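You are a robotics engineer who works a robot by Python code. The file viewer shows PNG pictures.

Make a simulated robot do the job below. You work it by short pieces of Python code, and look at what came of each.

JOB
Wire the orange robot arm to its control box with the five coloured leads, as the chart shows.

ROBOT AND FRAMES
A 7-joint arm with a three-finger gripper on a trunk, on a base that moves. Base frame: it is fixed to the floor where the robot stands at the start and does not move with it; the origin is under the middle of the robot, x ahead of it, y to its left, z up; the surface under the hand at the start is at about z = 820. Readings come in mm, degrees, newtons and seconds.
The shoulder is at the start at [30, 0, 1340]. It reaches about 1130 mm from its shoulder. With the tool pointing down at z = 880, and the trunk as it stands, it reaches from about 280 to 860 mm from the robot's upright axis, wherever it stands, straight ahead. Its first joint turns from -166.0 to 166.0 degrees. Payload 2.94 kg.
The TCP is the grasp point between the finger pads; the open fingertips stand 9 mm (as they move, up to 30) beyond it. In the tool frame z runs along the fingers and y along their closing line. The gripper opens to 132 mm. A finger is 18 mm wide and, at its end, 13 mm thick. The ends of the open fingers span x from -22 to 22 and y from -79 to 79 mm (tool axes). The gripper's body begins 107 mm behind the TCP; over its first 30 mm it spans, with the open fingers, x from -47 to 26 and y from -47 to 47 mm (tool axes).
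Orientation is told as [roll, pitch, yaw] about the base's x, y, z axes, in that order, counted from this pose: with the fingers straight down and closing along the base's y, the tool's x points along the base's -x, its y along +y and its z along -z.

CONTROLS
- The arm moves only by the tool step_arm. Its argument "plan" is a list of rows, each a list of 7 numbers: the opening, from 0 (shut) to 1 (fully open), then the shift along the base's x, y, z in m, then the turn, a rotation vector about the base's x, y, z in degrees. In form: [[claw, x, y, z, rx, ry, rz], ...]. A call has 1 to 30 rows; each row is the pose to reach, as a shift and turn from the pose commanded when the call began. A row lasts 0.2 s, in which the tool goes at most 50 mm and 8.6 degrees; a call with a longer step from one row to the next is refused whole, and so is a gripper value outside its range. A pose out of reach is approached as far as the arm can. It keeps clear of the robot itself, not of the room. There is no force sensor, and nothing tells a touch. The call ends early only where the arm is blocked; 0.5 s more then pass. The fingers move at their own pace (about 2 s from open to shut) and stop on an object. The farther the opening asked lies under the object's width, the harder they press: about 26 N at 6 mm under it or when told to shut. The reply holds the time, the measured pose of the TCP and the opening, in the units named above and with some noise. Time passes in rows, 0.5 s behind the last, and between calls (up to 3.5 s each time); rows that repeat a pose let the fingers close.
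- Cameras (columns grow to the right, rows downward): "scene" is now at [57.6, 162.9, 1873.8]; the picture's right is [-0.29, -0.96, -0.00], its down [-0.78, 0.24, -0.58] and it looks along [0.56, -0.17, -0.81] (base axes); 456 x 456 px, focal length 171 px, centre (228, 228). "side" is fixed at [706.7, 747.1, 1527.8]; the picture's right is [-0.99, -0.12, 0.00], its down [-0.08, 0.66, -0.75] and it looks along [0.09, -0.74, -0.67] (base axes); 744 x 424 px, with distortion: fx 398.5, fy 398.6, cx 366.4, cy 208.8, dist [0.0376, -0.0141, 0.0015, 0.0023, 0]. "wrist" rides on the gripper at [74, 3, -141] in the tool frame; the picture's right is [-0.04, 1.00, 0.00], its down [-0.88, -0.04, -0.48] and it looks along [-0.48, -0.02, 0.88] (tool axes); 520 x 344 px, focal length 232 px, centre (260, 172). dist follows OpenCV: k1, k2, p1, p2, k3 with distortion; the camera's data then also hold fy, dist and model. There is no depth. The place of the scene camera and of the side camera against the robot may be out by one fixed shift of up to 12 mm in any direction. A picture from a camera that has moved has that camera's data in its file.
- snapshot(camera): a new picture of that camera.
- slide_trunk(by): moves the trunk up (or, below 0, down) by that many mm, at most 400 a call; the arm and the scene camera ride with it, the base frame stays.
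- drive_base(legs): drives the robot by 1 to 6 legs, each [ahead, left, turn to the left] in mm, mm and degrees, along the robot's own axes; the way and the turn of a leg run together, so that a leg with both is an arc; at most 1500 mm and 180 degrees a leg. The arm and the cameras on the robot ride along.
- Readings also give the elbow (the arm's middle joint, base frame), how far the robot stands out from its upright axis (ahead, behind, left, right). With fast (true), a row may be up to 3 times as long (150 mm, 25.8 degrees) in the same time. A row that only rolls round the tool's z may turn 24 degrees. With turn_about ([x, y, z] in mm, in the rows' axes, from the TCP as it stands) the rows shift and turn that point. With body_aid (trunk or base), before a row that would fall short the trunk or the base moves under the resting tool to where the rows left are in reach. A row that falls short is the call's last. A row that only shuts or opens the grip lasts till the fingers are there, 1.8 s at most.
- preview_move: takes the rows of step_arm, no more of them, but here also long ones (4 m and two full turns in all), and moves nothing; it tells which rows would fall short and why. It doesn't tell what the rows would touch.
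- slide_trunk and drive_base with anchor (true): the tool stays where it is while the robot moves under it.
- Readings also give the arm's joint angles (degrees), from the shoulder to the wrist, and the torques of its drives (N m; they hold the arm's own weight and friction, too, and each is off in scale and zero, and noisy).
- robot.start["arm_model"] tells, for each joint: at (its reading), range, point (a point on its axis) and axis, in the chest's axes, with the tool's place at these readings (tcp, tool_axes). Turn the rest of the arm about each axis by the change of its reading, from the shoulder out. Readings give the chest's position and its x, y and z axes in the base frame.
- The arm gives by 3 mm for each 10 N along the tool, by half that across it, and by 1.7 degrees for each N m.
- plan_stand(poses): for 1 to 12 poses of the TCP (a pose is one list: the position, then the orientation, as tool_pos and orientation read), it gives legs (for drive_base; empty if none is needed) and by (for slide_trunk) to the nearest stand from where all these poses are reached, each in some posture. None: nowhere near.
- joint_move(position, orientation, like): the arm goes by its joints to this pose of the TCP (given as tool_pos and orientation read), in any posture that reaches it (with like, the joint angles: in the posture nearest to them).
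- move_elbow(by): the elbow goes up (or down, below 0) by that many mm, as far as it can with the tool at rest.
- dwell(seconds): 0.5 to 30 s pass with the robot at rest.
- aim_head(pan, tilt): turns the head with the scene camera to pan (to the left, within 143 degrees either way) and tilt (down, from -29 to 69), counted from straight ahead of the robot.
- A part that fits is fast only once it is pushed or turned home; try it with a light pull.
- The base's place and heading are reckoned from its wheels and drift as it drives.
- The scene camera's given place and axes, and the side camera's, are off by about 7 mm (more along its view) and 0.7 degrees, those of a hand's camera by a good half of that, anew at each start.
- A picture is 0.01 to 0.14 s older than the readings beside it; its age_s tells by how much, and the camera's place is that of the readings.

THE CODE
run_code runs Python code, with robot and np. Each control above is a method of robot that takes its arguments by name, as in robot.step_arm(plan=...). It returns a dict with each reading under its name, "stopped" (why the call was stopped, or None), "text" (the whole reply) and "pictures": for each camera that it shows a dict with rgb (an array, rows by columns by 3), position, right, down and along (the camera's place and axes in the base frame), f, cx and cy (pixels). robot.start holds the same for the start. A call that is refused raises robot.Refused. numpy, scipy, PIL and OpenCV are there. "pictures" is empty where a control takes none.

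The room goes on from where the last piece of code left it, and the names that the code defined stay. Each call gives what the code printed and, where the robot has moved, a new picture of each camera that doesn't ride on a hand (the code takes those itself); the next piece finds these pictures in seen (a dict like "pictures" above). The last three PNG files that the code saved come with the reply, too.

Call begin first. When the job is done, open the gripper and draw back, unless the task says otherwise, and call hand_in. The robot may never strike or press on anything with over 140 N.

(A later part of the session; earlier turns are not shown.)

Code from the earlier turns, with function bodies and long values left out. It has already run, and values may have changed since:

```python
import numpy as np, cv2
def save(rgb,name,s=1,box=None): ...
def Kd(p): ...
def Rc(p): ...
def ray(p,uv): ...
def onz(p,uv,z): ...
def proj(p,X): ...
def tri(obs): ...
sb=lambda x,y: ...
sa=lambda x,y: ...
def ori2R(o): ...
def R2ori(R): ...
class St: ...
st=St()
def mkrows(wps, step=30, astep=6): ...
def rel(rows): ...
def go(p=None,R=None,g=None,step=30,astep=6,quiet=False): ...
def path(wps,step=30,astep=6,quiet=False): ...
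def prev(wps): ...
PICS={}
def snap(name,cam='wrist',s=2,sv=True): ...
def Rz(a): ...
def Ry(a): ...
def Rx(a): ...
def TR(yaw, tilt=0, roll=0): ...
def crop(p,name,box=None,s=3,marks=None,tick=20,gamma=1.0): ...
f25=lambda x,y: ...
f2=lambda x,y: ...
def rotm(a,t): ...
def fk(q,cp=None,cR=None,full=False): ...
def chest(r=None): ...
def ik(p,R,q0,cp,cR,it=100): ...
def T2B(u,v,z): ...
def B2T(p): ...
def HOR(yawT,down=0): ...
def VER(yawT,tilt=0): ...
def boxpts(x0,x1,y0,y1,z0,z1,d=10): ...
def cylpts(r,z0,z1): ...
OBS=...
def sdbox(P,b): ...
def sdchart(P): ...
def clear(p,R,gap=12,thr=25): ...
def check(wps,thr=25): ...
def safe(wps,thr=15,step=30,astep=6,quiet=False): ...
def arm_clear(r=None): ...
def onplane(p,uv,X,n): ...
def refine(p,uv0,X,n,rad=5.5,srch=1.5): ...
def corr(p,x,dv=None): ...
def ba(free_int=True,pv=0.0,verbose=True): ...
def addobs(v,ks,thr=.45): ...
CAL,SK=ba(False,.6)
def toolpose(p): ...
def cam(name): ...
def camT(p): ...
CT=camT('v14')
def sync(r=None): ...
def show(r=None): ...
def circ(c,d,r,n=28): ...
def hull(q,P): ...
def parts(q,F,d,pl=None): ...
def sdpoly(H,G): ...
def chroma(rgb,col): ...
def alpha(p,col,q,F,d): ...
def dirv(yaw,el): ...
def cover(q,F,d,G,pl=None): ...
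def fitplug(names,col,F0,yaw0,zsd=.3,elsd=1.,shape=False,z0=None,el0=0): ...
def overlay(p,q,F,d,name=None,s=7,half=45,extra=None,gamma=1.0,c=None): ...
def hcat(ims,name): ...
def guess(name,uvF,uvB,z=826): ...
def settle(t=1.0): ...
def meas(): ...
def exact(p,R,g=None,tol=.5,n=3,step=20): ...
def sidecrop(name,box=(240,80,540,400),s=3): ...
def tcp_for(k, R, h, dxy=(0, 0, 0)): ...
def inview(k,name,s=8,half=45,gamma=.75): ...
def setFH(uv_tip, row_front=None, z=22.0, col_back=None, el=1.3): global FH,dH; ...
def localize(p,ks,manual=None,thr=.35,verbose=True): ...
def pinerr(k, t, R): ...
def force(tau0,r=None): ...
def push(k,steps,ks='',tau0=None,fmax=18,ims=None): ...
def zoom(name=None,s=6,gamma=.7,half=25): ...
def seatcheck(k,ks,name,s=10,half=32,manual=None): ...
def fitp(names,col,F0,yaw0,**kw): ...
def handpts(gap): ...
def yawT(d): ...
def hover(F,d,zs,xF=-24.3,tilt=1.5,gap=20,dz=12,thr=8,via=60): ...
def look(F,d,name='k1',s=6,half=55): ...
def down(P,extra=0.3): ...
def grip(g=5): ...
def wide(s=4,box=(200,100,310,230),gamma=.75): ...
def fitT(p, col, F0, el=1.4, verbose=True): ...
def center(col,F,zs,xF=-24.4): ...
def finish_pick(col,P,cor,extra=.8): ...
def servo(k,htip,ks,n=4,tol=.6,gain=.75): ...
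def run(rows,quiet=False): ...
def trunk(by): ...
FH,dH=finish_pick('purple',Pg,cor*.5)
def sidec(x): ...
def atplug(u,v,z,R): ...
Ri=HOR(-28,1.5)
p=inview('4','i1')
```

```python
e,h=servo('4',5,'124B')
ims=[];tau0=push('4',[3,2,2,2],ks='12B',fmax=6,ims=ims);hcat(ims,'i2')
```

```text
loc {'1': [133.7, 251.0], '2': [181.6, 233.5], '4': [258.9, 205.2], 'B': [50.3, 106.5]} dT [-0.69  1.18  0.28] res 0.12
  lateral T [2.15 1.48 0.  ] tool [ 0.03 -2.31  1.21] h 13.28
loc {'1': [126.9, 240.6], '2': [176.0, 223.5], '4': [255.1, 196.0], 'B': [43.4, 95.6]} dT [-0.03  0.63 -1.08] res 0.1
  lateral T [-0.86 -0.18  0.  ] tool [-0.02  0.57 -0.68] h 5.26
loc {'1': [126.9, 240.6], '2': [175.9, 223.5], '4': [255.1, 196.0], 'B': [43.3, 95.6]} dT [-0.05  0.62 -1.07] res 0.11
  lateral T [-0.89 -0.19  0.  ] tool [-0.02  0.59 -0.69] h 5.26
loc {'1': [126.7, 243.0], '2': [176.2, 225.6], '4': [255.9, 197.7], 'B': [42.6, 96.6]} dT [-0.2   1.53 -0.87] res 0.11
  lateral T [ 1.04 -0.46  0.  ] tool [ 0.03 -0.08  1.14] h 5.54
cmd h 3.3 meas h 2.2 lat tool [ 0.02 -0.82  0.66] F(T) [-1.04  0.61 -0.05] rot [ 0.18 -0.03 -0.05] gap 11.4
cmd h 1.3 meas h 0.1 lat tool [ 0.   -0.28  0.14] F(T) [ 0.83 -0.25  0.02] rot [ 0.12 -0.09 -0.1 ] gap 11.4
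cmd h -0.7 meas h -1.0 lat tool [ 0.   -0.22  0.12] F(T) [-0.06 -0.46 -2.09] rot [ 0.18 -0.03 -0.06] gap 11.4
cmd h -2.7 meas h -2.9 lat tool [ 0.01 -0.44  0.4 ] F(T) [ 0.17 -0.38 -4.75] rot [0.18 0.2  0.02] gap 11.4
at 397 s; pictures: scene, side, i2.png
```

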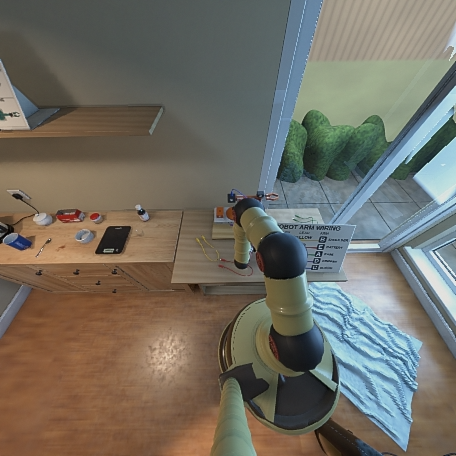

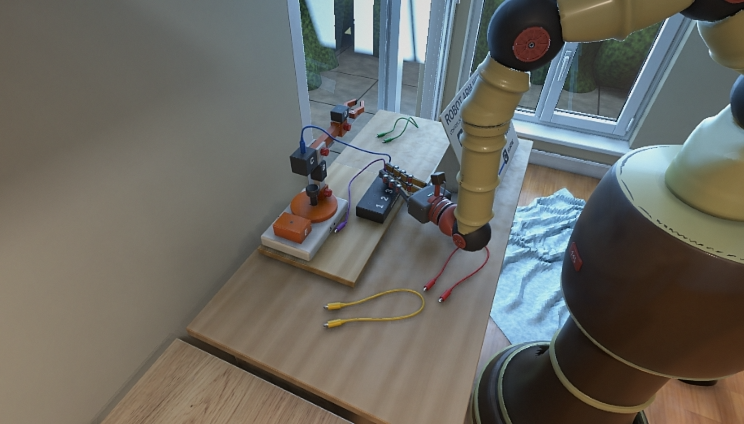

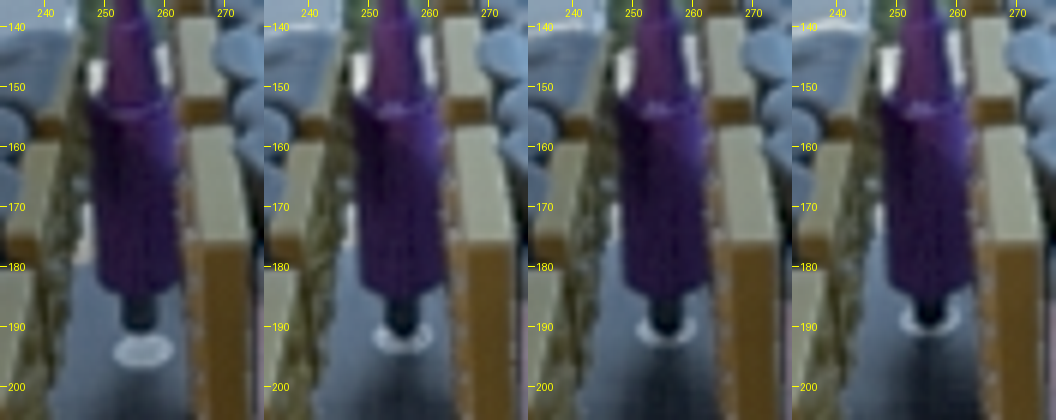

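```python
ims=[];push('4',[2.5,2.5,2.5,2,2,2,2,2],ks='12B',tau0=tau0,fmax=18,ims=ims);hcat(ims[-6:],'i2')
```

```text
cmd h -5.2 meas h -4.4 lat tool [ 0.01 -0.51  0.46] F(T) [ 2.28  0.16 -8.05] rot [ 0.07  0.23 -0.12] gap 11.4
cmd h -7.7 meas h -5.6 lat tool [ 0.01 -0.52  0.66] F(T) [  3.79   0.47 -11.94] rot [ 0.03  0.48 -0.17] gap 11.4
cmd h -10.2 meas h -8.7 lat tool [ 0.01 -0.52  0.32] F(T) [ 1.68  0.12 -8.54] rot [ 0.05  0.34 -0.09] gap 11.4
cmd h -12.2 meas h -9.3 lat tool [ 0.01 -0.64  0.48] F(T) [  2.41   0.73 -14.43] rot [ 0.03  0.72 -0.08] gap 11.4
cmd h -14.2 meas h -9.5 lat tool [ 0.01 -0.83  0.83] F(T) [  5.73   0.67 -21.11] rot [ 0.    1.11 -0.12] gap 11.4
at 403 s; pictures: scene, side, i2.png
```

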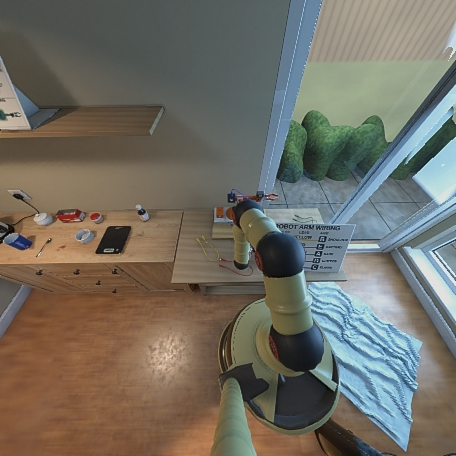

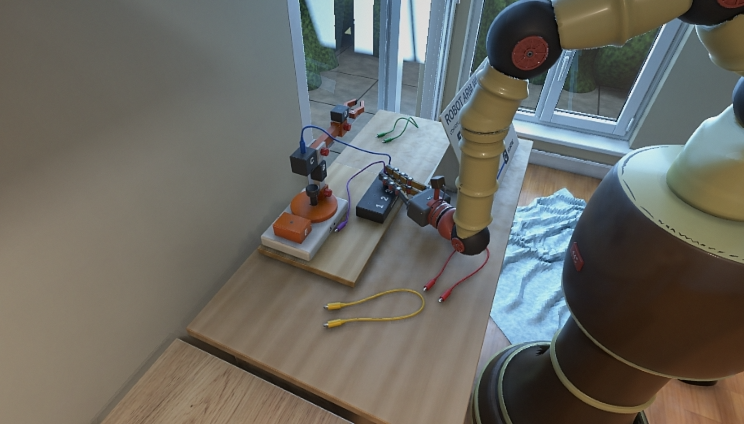

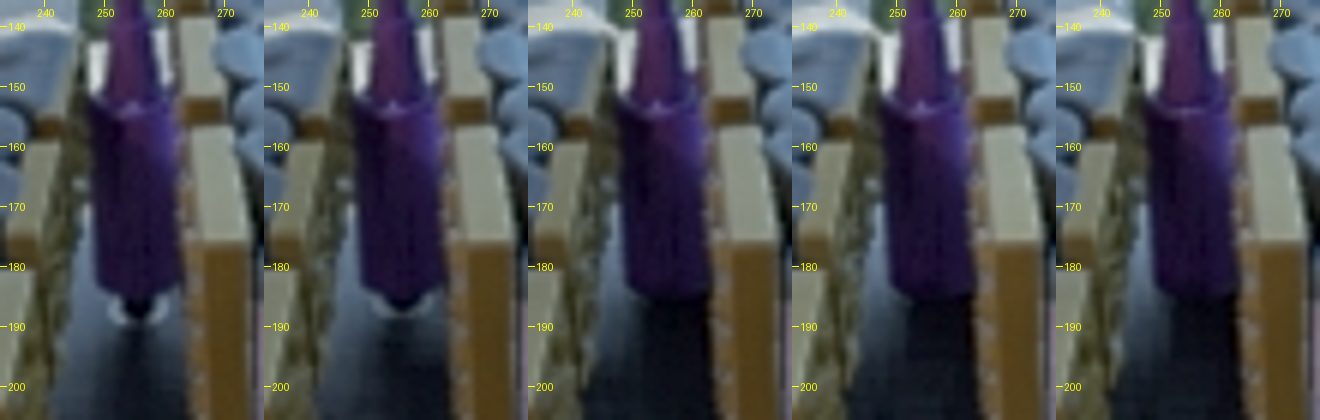

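```python
push('4',[-4,-3,-1.2],ks='12B',tau0=tau0,fmax=30)
go(st.p-[0,0,1.0],quiet=True);go(g=19/132,quiet=True);settle(1.5)
go(st.p+[0,0,3]-st.R[:,2]*28,step=8,quiet=True)
go(st.p-st.R[:,2]*10+[0,0,5],g=60/132,step=8,quiet=True);settle(1.5)
p,q=seatcheck('4','123AB','i1');save(p['rgb'],'i1f.png',2)
safe([(st.p-st.R[:,2]*40+[0,0,50],None,None),(T2B(680,300,1000),HOR(-45,45),None),(T2B(740,340,940),VER(110,0),None),(T2B(765,335,925),VER(70,0),None)],thr=10);settle()
snap('a1',s=2.5)
```

```text
cmd h -10.2 meas h -9.2 lat tool [ 0.01 -0.66  0.44] F(T) [ 3.34  0.97 -9.93] rot [-0.03  0.51 -0.26] gap 11.4
cmd h -7.2 meas h -9.3 lat tool [ 0.02 -0.72  0.54] F(T) [-1.59  0.29  0.18] rot [ 0.24 -0.02 -0.08] gap 11.4
cmd h -6.0 meas h -9.1 lat tool [ 0.01 -0.63  0.46] F(T) [-2.58 -0.88  6.08] rot [ 0.29 -0.31 -0.04] gap 11.4
loc {'3': [225.1, 178.1], 'A': [45.2, 215.0], 'B': [75.1, 81.1]} dT [0.52 1.47 0.29] res 0.11
t 419.0 T [766.53 335.28 922.55] errT [ 1.53  0.28 -2.45] rot [-0.02 -0.13 -0.04] gap 59.6 q [  3  45  12  87   0  36 -56]
at 420 s; pictures: scene, side, i1.png, i1f.png, a1.png
```

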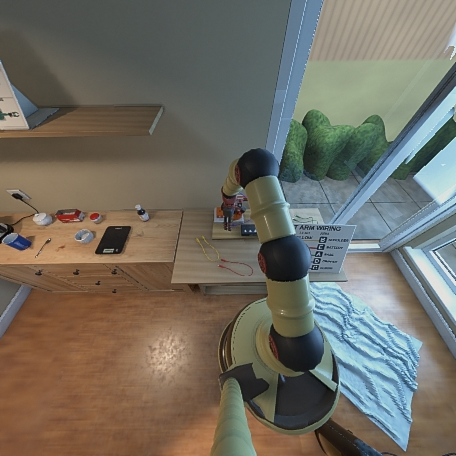

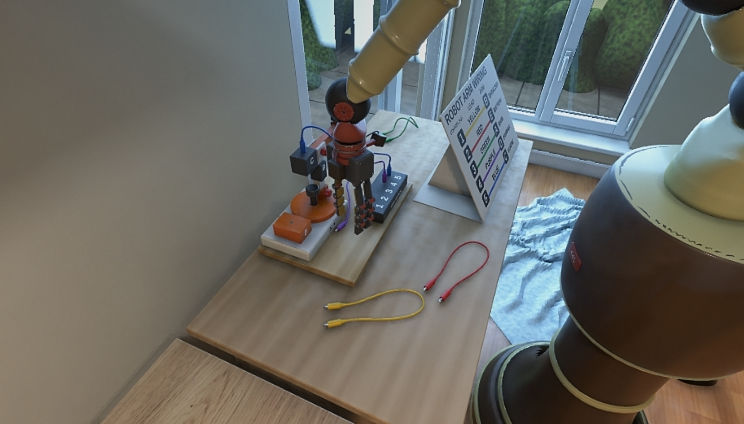

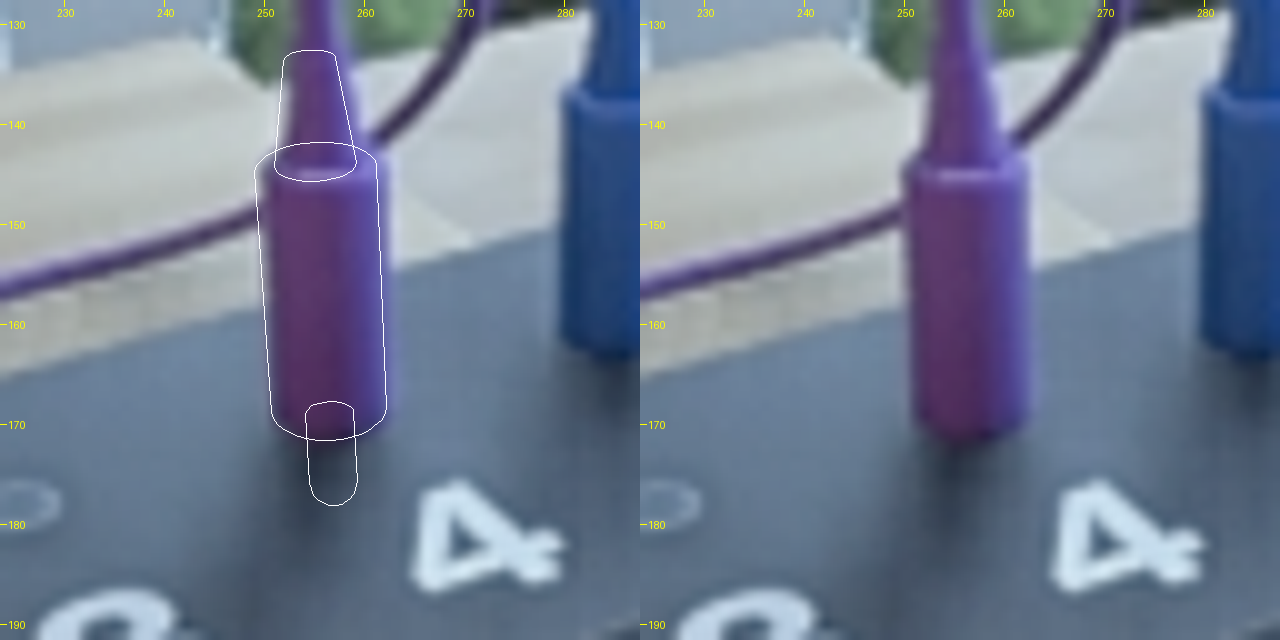

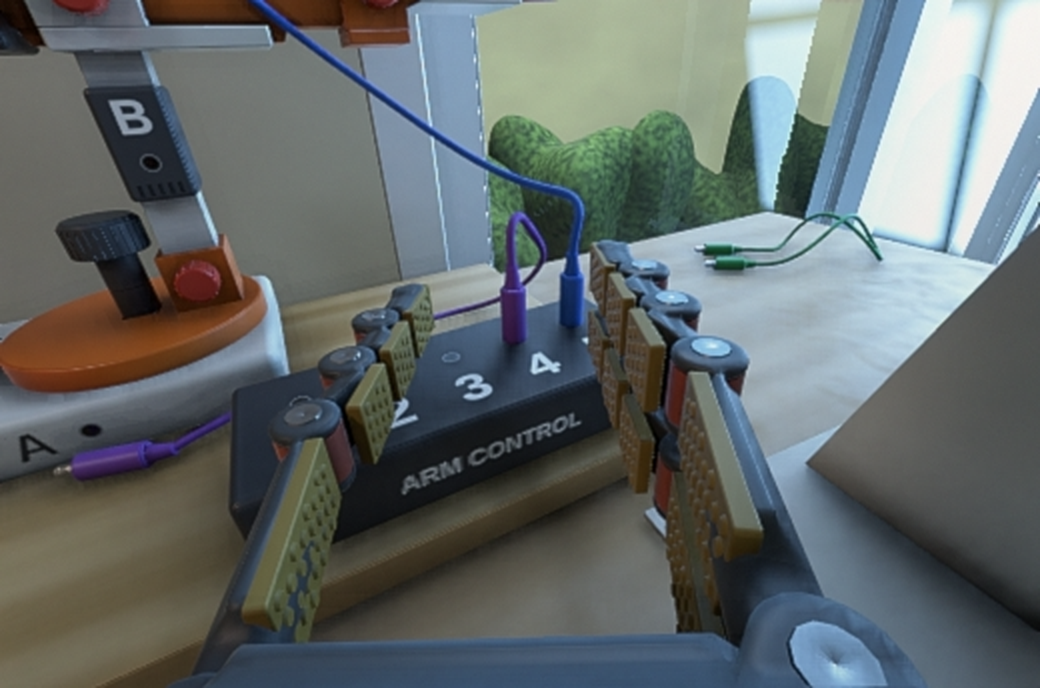

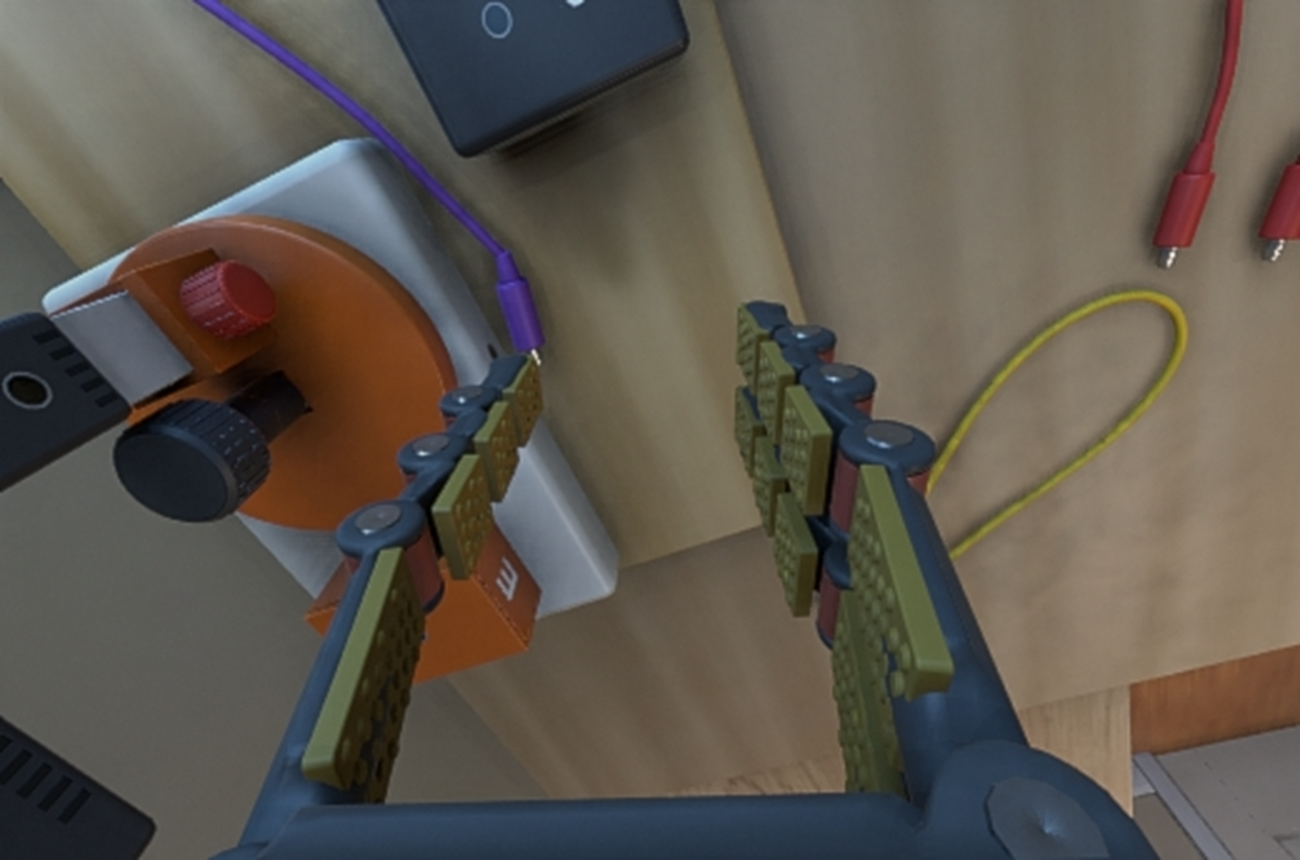

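```python
safe([(T2B(765,335,935),VER(10,0),None)],thr=10);settle();p=snap('a2',s=2.5)
Fa,ya=guess('a1',f25(530,347),f25(512,281),845.6)
F2,d2=fitp(['a1'],'purple',Fa,ya,zsd=.01,elsd=.01)
F2,d2=fitp(['a1','a2'],'purple',F2,ya,zsd=5,elsd=10)
hcat([overlay(PICS[n],cam(n),F2,d2,half=45,s=6,extra=proj(cam(n),[SK['A'],T2B(820,280,840),T2B(820,340,840)])) for n in ['a1','a2']],'o1')
```

```text
t 422.5 T [765.61 335.13 932.73] errT [ 0.61  0.13 -2.27] rot [-0.37 -0.06  0.1 ] gap 59.6 q [ 3 44 13 86  0 37  5]
plug T [808.55 326.4  845.6 ] yawT 77.7 el -0.0 r,L [ 6.  26.4] rms 0.28
plug T [808.96 326.86 844.29] yawT 78.7 el 3.4 r,L [ 6.  26.4] rms 0.38
at 424 s; pictures: scene, side, a2.png, o1.png
```

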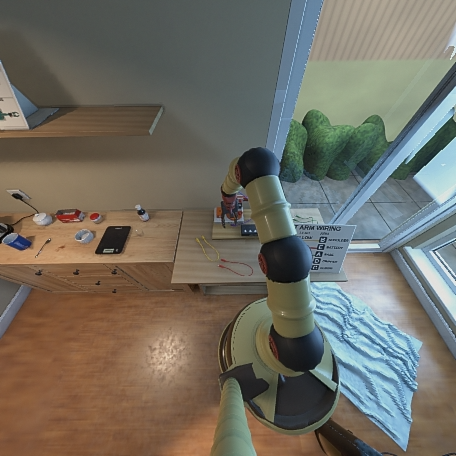

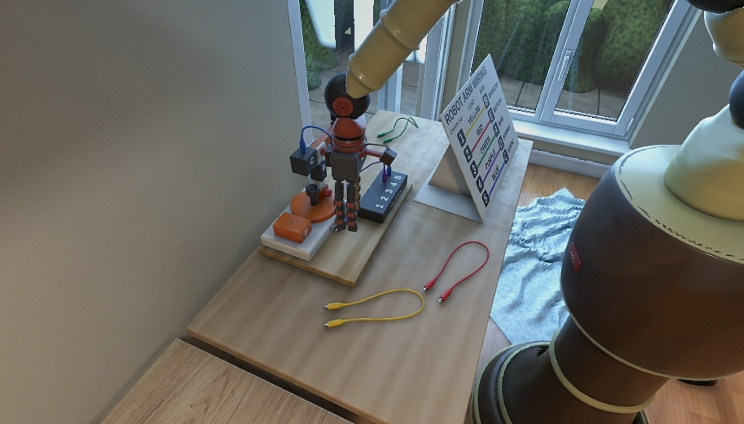

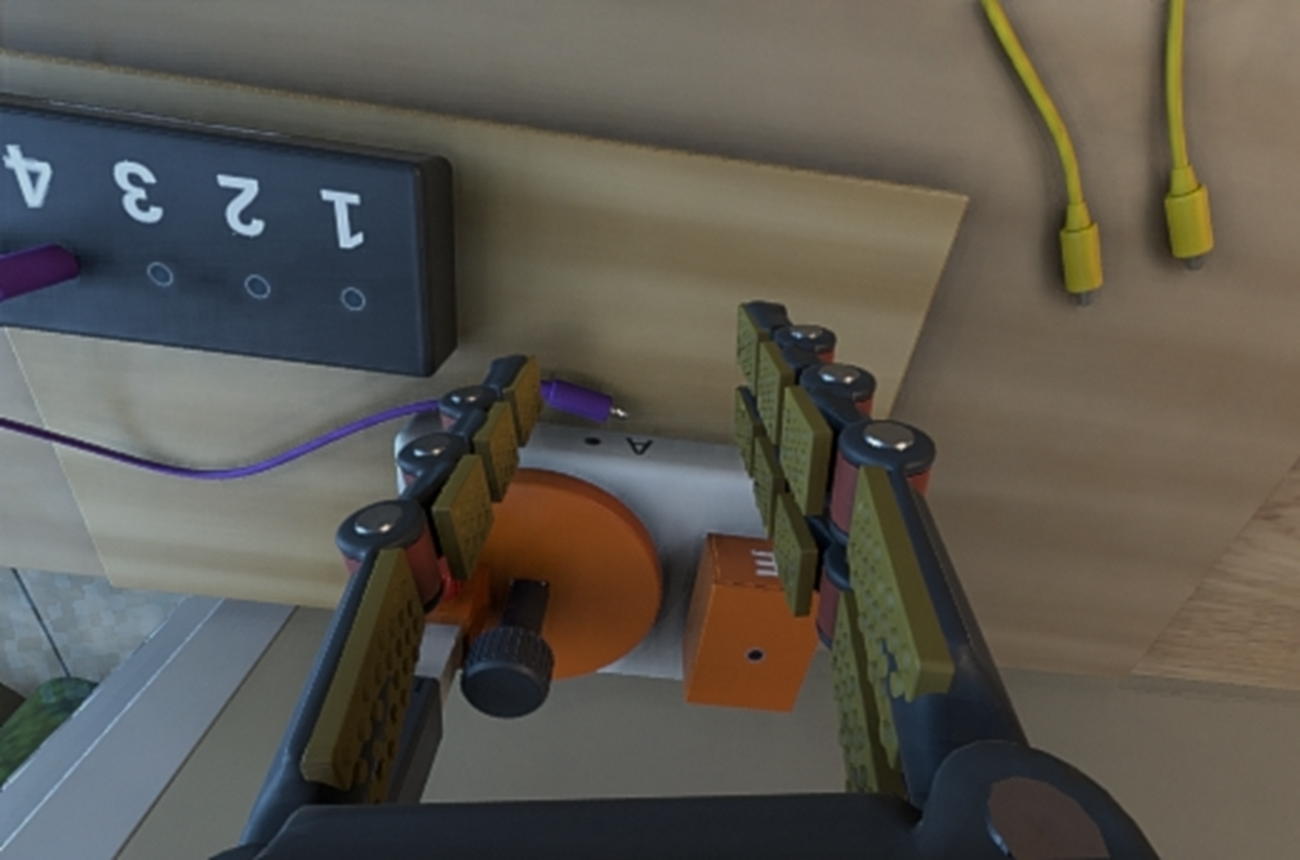

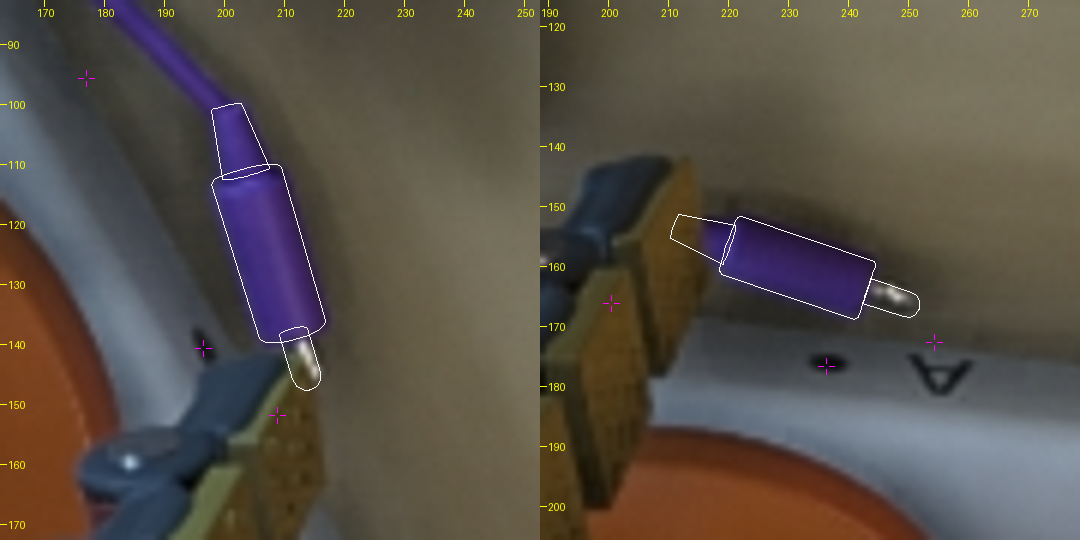

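```python
OBS['tbase']=(820,925,252,425,840,868)
print(onplane(CT,f2(445,316),np.array([10.,0,0]),np.array([1.,0,0])),onplane(CT,f2(427,318),np.array([9.,0,0]),np.array([1.,0,0])))
Rr=VER(88,0)
safe([(T2B(775,325,925),Rr,0.)],thr=10,quiet=True);settle(2)
print(clear(T2B(802,314,875),Rr,0,20))
go(T2B(800,314,900),Rr,step=8,quiet=True)
exact(T2B(802,314,882),Rr,tol=.9,n=1,step=6)
ims=[wide()];tau=np.array(st.r['joint torques'])
for z in [878,876.5,875,873.5,872.5]:
    go(T2B(802,314,z)+st.off,quiet=True);settle(.6);f=B2T(force(tau));print(z,B2T(meas()[0]),f)
    if f[2]<-3: break
ims.append(wide());hcat(ims,'k1');sidecrop('s1',(280,150,420,290),6)
```

```text
[ 10.   -18.49  -4.06] [  9.   -24.49  -2.83]
{'fing-board': np.float64(8.0), 'fing-tbase': np.float64(2.0), 'fing-col': np.float64(5.5), 'fing-B': np.float64(19.6), 'fing-C': np.float64(16.7), 'fing-boom': np.float64(7.4), 'body-B': np.float64(3.4), 'body-C': np.float64(8.1), 'body-boom': np.float64(-3.4), 'wrist-B': np.float64(18.5), 'wrist-C': np.float64(18.3), 'wrist-boom': np.float64(8.3)}
exact: T [804.27 313.7  881.7 ] res [ 2.27 -0.3  -0.3 ] off [ 0.15 -0.72  1.67] rot [ 0.12 -0.22 -0.01] gap 0.0
878 [802.59 314.03 877.59] [-0.24 -0.13 -0.16]
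876.5 [801.81 312.05 875.54] [-0.21  0.12 -0.61]
875 [804.2  313.63 874.62] [-0.2  -0.05 -1.62]
873.5 [804.52 313.77 874.67] [ 0.5  -0.41 -4.44]
at 438 s; pictures: scene, side, k1.png, s1.png
```

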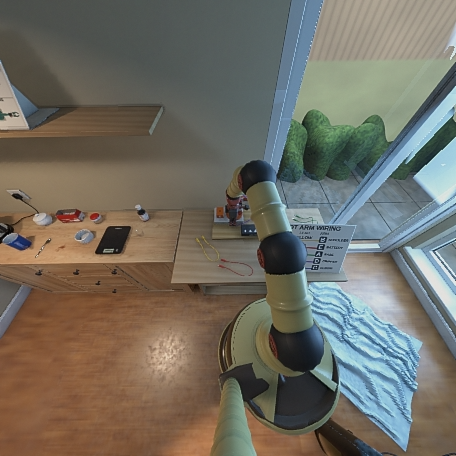

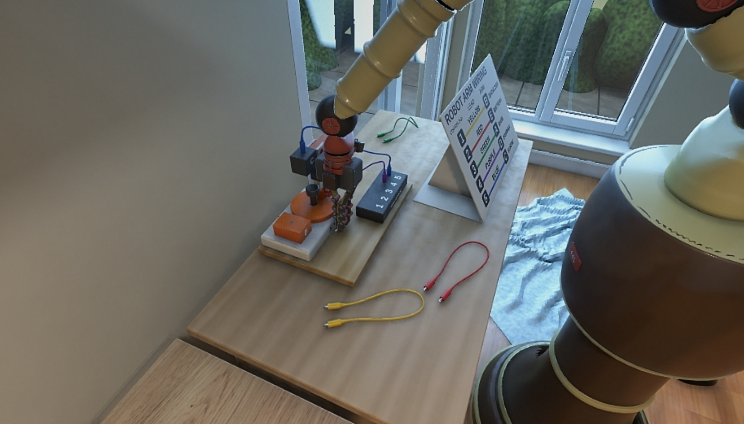

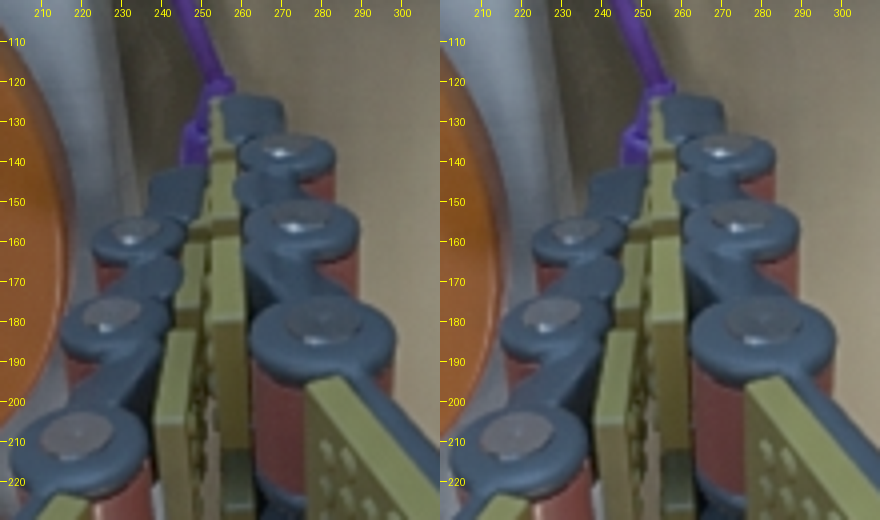

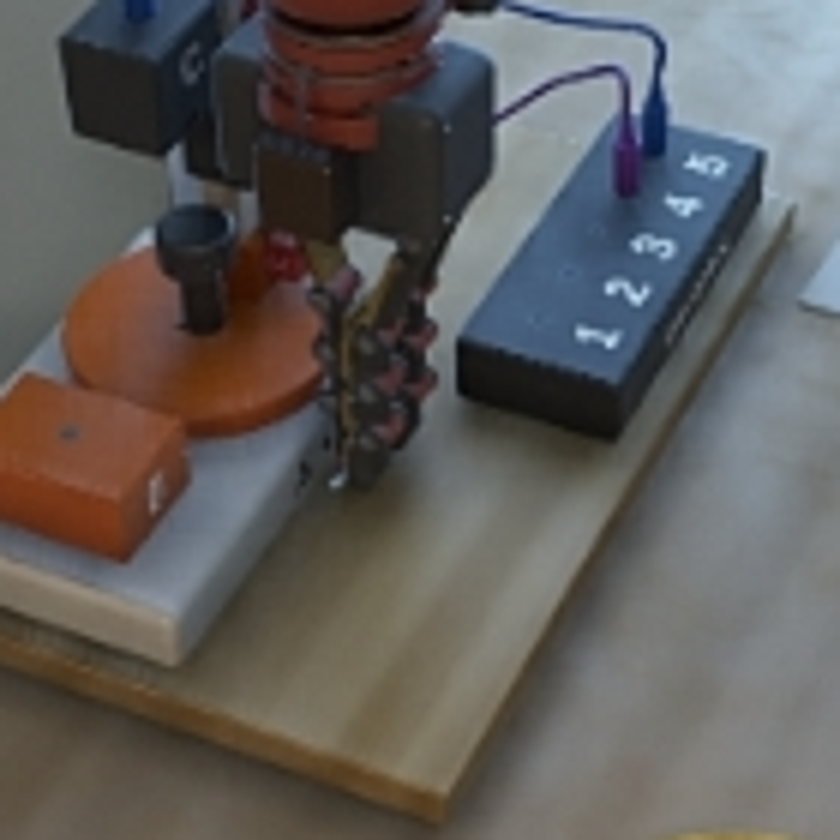

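```python
go(st.p+T2B(-24,0,0),step=3,quiet=True);settle(.6);print(B2T(force(tau)))
go(st.p+[0,0,30],g=40/132,step=8,quiet=True);settle(1.5);p=snap('a1',s=2.5)
```

```text
[-0.05 -0.13 -2.85]
at 444 s; pictures: scene, side, a1.png
```

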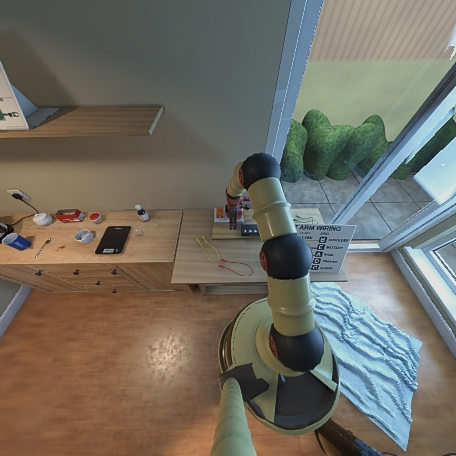

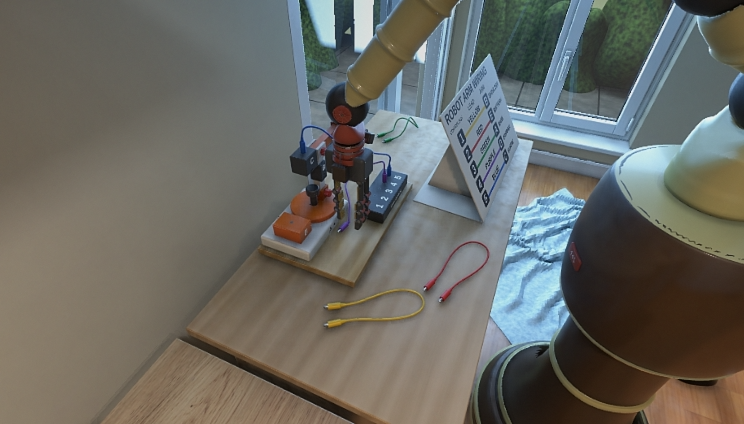

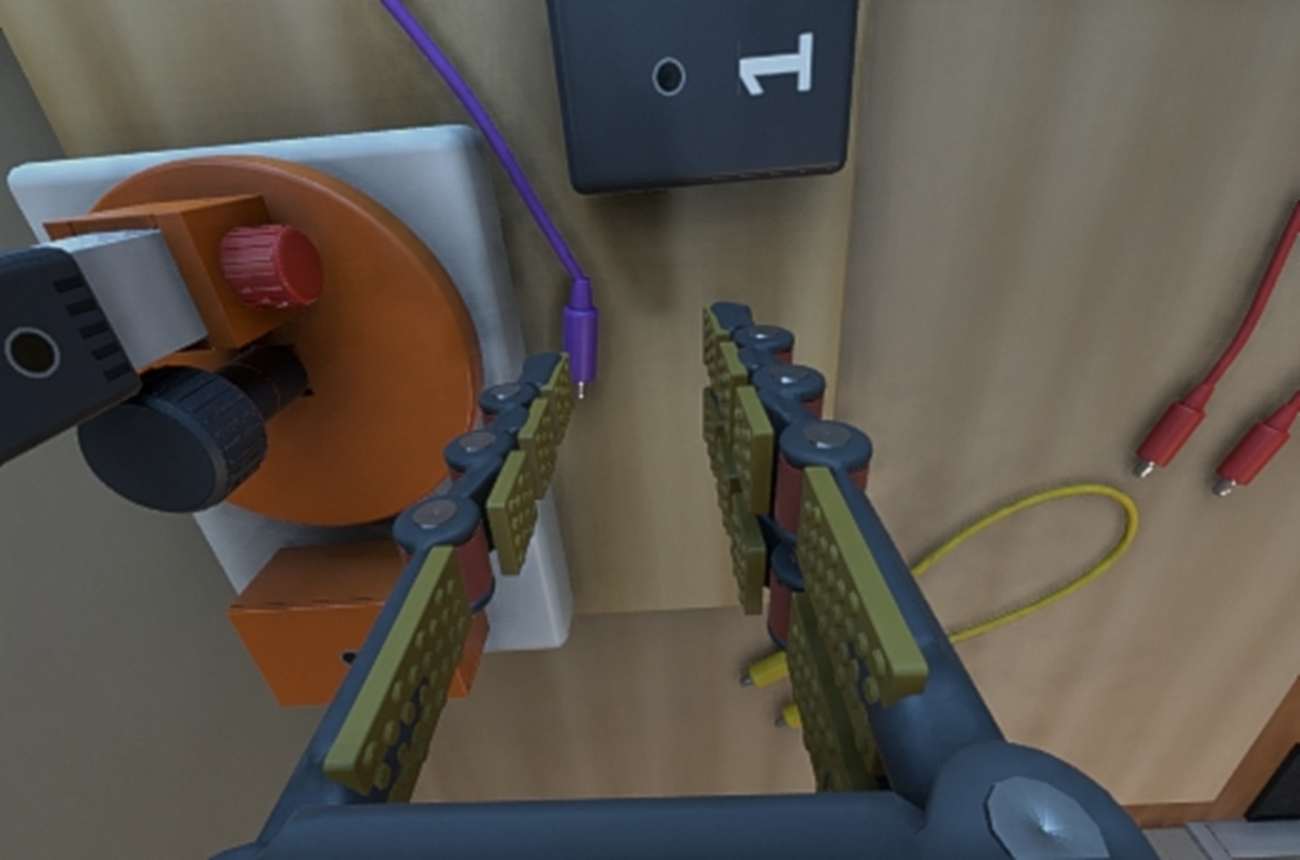

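```python
Fa,ya=guess('a1',f25(581,380),f25(581,310),845.6)
F2,d2=fitp(['a1'],'purple',Fa,ya,zsd=.01,elsd=.01)
def T3(obs):
    X,e=tri([(cam(n),f2(*u)) for n,u in obs]);return B2T(X),e
print('elbow knob',T3([('v11',(326,126)),('v12',(712,121)),('v13',(595,387)),('v14',(383,531))]))
print('wrist knob',T3([('v11',(490,106)),('v12',(841,103)),('v13',(682,322)),('v14',(545,415))]))
print('low knob',T3([('v11',(372,333)),('v12',(686,310)),('v10',(407,165))]))
print('black knob top',T3([('v11',(293,295)),('v12',(627,268)),('v10',(326,141))]))
for n,uv in [('v1',(541,286)),('v1',(637,282)),('v1',(636,353)),('v1',(545,356))]: print('C',B2T(onz(cam(n),f2(*uv),1041.8)))
for n,uv in [('v6',(349,343)),('v6',(430,340)),('v6',(432,381)),('v6',(355,383))]: print('D',B2T(onz(cam(n),f2(*uv),1062.3)))
for n,uv in [('v1',(637,207)),('v1',(699,205)),('v1',(694,291)),('v1',(636,293))]: print('E',B2T(onz(cam(n),f2(*uv),901.6)))
for n,uv in [('v1',(231,32)),('v1',(477,18)),('v1',(483,129)),('v1',(259,141))]: print('box',B2T(onz(cam(n),f2(*uv),872.4)))
```

```text
plug T [801.33 323.97 845.6 ] yawT 83.0 el -0.0 r,L [ 6.  26.4] rms 0.55
elbow knob (array([ 858.14,  268.49, 1017.19]), array([1.17, 1.1 , 0.35, 0.57]))
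wrist knob (array([ 858.83,  154.84, 1020.78]), array([1.24, 1.67, 0.37, 0.96]))
low knob (array([858.75, 267.65, 897.26]), array([0.57, 1.25, 0.7 ]))
black knob top (array([887.94, 298.83, 925.67]), array([0.81, 1.  , 0.5 ]))
C [ 863.22  296.29 1041.8 ]
C [ 863.32  344.31 1041.8 ]
C [ 903.08  346.14 1041.8 ]
C [ 902.71  297.31 1041.8 ]
D [ 872.06  129.34 1062.3 ]
D [ 872.21  170.   1062.3 ]
D [ 897.92  167.05 1062.3 ]
D [ 897.32  126.12 1062.3 ]
E [850.01 374.34 901.6 ]
E [850.73 421.12 901.6 ]
E [919.35 425.   901.6 ]
E [918.92 377.61 901.6 ]
box [719.81  85.04 872.4 ]
box [720.12 261.08 872.4 ]
box [790.93 259.47 872.4 ]
box [791.06  84.42 872.4 ]
at 444 s; pictures: none, as the robot has not moved
```

```python
OBS.update({'box':(719,792,84,261,840,872.4),'tbase':(820,950,250,432,840,868),'tturn':(830,940,252,365,868,880),'E':(849,920,373,426,868,902),'col':(866,905,250,315,868,1000),'knobL':(857,870,257,279,886,908),'knobU':(856,870,257,280,1005,1029),'knobW':(857,870,144,166,1009,1032),
'B':(868,902,255,282,935,990),'C':(862,904,295,347,998,1042),'boom':(868,902,40,300,995,1036),'D':(871,899,125,171,1030,1062.5)})
go(g=0,quiet=True);settle(1.5)
print(clear(T2B(802,311,875),Rr,0,15))
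exact(T2B(802,311,882),Rr,tol=.9,n=1,step=6);tau=np.array(st.r['joint torques'])
for z in [877,875,873.5,872.5]:
    go(T2B(802,311,z)+st.off,quiet=True);settle(.6);f=B2T(force(tau));print(z,B2T(meas()[0]),f)
    if f[2]<-3.5: break
ims=[]
for i in range(3):
    go(st.p+T2B(-11,3,0),step=3,quiet=True);settle(.5);print(B2T(force(tau)));ims.append(wide())
hcat(ims,'k1')
go(st.p+[0,0,30],g=40/132,step=8,quiet=True);settle(1.5);p=snap('a1',s=2.5)
```

```text
{'fing-board': np.float64(8.0), 'fing-tbase': np.float64(2.0), 'fing-tturn': np.float64(8.7), 'body-C': np.float64(12.1), 'body-knobU': np.float64(8.6)}
exact: T [802.08 311.01 881.08] res [ 0.08  0.01 -0.92] off [-1.18 -0.05  0.23] rot [-0.1  -0.04  0.14] gap 0.0
877 [802.68 311.78 874.91] [ 0.48 -0.3  -0.53]
875 [801.02 311.74 874.56] [ 0.27 -0.23 -1.12]
873.5 [801.15 311.9  874.41] [ 0.72  1.01 -4.29]
[ 0.3   0.94 -6.81]
[  0.33   2.76 -10.14]
[ 0.1  -0.17 -2.23]
at 461 s; pictures: scene, side, k1.png, a1.png
```

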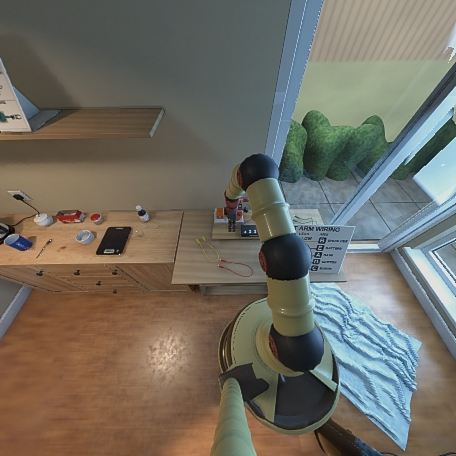

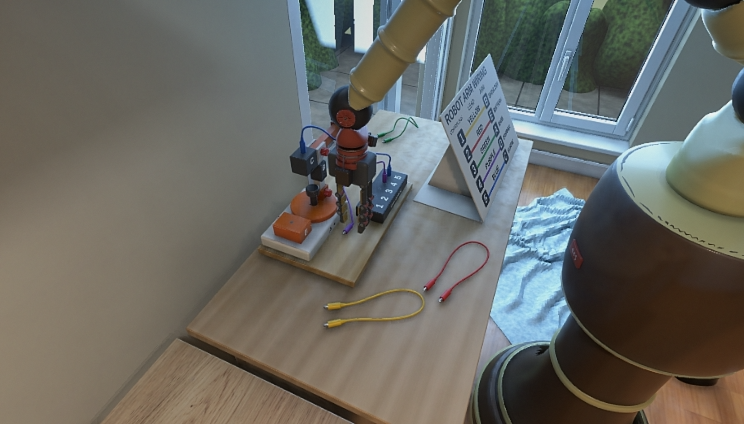

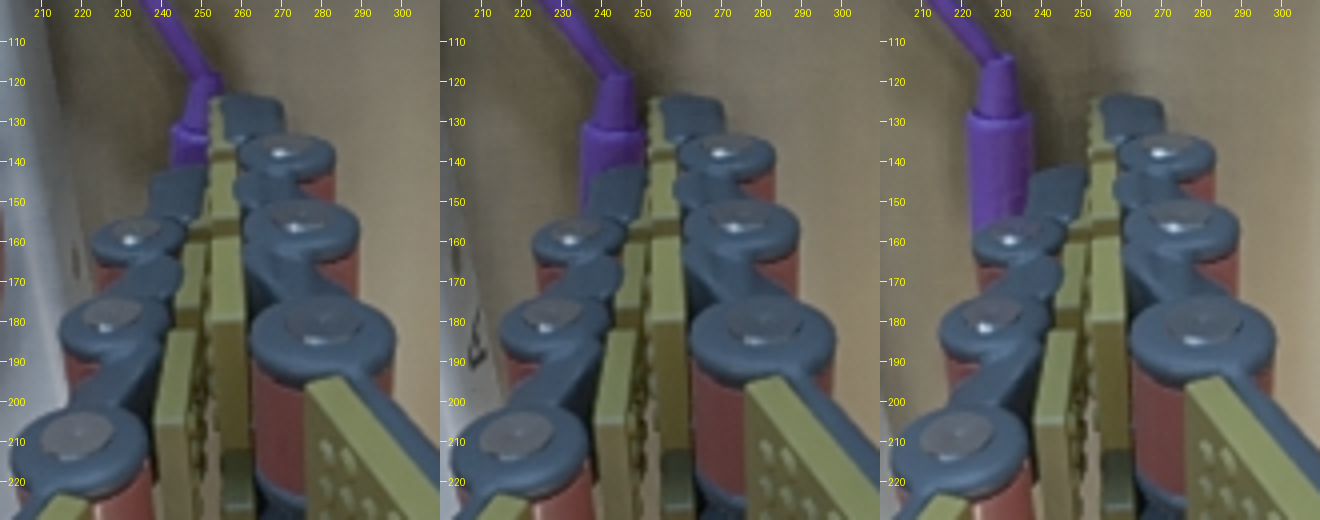

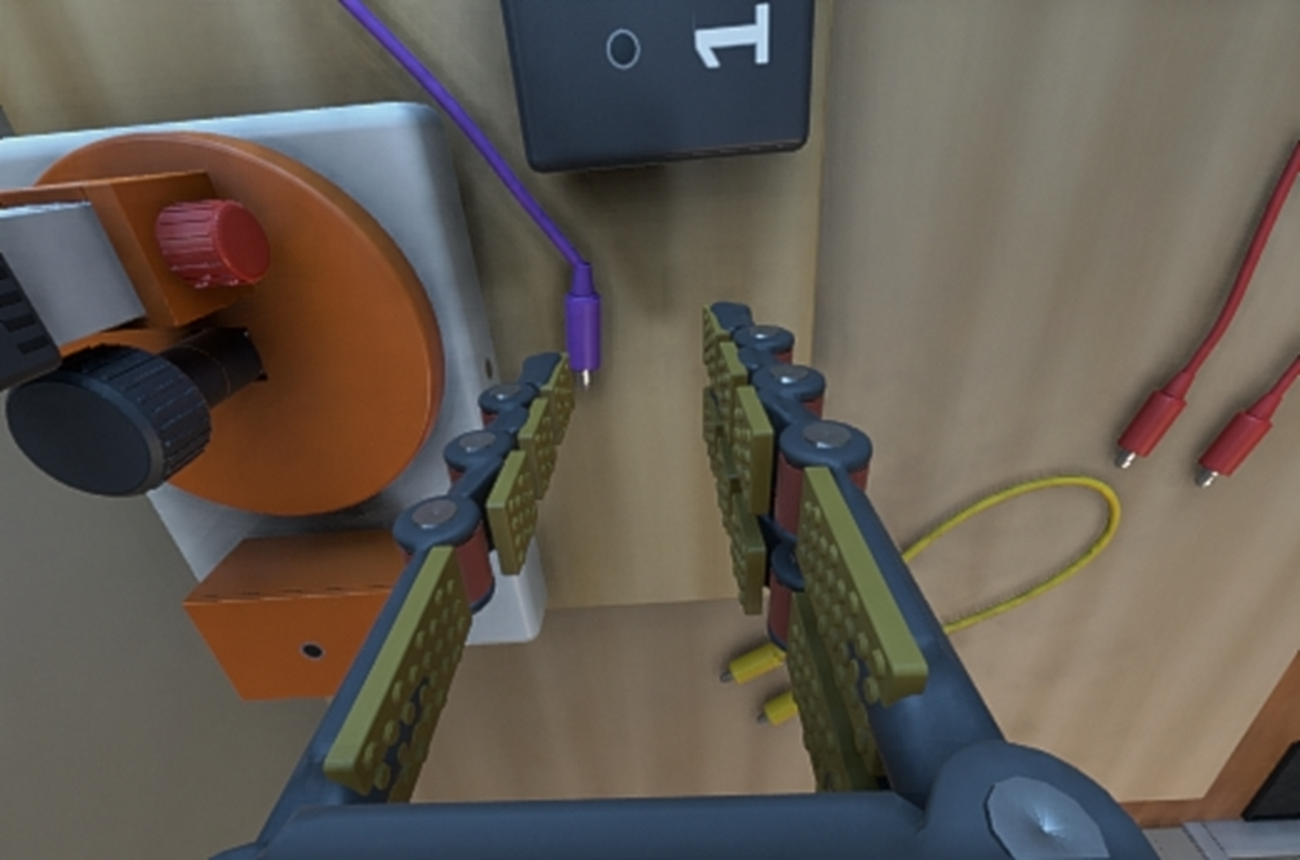

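```python
Fa,ya=guess('a1',f25(585,368),f25(583,294),845.6)
F2,d2=fitp(['a1'],'purple',Fa,ya,zsd=.01,elsd=.01)
Pg,Rg=hover(F2,d2,840,via=35,gap=19,thr=5)
p,Ft,dt,cor=center('purple',F2,840);overlay(p,CT,Ft,dt,'k1',s=6,half=55,gamma=.75);print(B2T(cor))
```

```text
plug T [788.   325.36 845.6 ] yawT 83.8 el -0.0 r,L [ 6.  26.4] rms 0.29
clear at grip {'fing-table': 19.0, 'fing-board': -0.5, 'fing-box': 18.3, 'fing-tbase': 5.0, 'fing-tturn': 15.1}
exact: T [785.06 300.67 878.34] res [-0.6   0.38 -0.76] off [-2.49  0.21  1.02] rot [0.26 0.03 0.3 ] gap 18.9
in tool F [-24.31  -0.58  33.99] yaw -0.9 rms 0.09
[ 0.77 -0.17 -0.  ]
at 467 s; pictures: scene, side, k1.png
```

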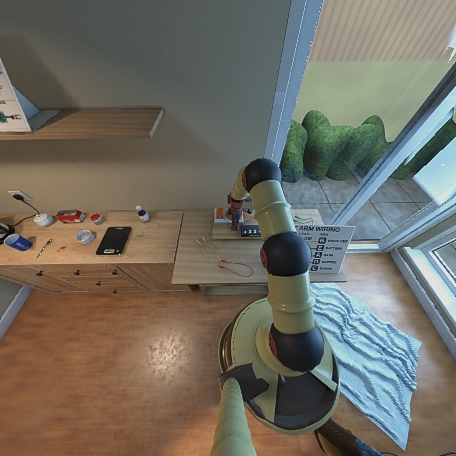

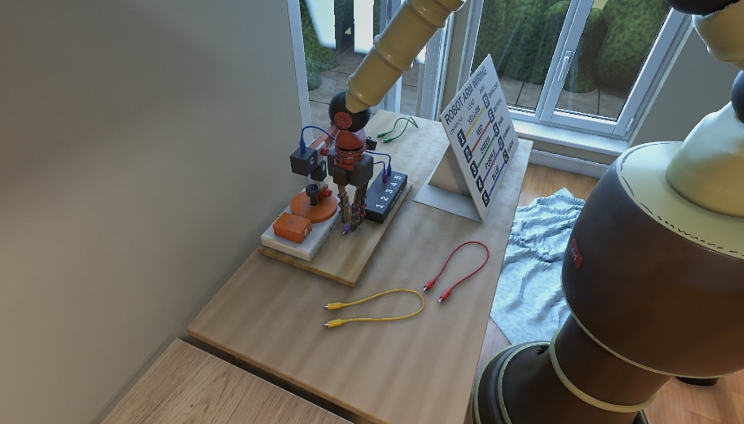

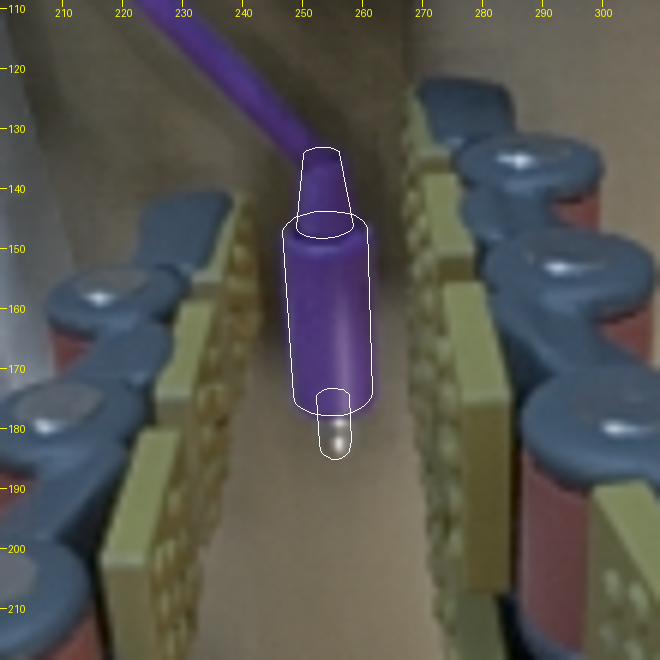

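```python
FH,dH=finish_pick('purple',Pg,cor*.5,extra=.5)
Ri=HOR(-33,1.5)
if 10<st.r['finger_gap']<13:
    safe([(T2B(740,310,930),VER(95,0),None),(T2B(710,300,990),VER(135,0),None),(T2B(715,290,1060),HOR(-45,45),None),(T2B(740,260,1130),Ri,None)],thr=5,step=20);settle();sidecrop('s1',(240,40,560,400),2.5);print(arm_clear())
    print(clear(tcp_for('D',Ri,0),Ri,12,30))
```

```text
t 468.6 T [784.11 300.02 867.15] errT [ 0.57 -0.39 -0.47] rot [0.28 0.15 0.32] gap 18.9 q [  7  50  16  80   3  33 -77]
F [ 0.18  0.11 -3.21]
in tool F [-24.51  -0.96  21.99] yaw -0.5 rms 0.1
gap 11.0
in tool F [-24.4   -0.07  21.99] yaw -0.9 rms 0.12
gap 11.0
t 483.5 T [ 741.32  256.97 1128.73] errT [ 1.32 -3.03 -1.27] rot [0.25 0.2  0.01] gap 11.0 q [ -14   18   50   96 -115   82  -14]
245.62276006226483
{'fing-boom': np.float64(28.5), 'fing-D': np.float64(2.0)}
at 485 s; pictures: scene, side, k4.png, s1.png
```

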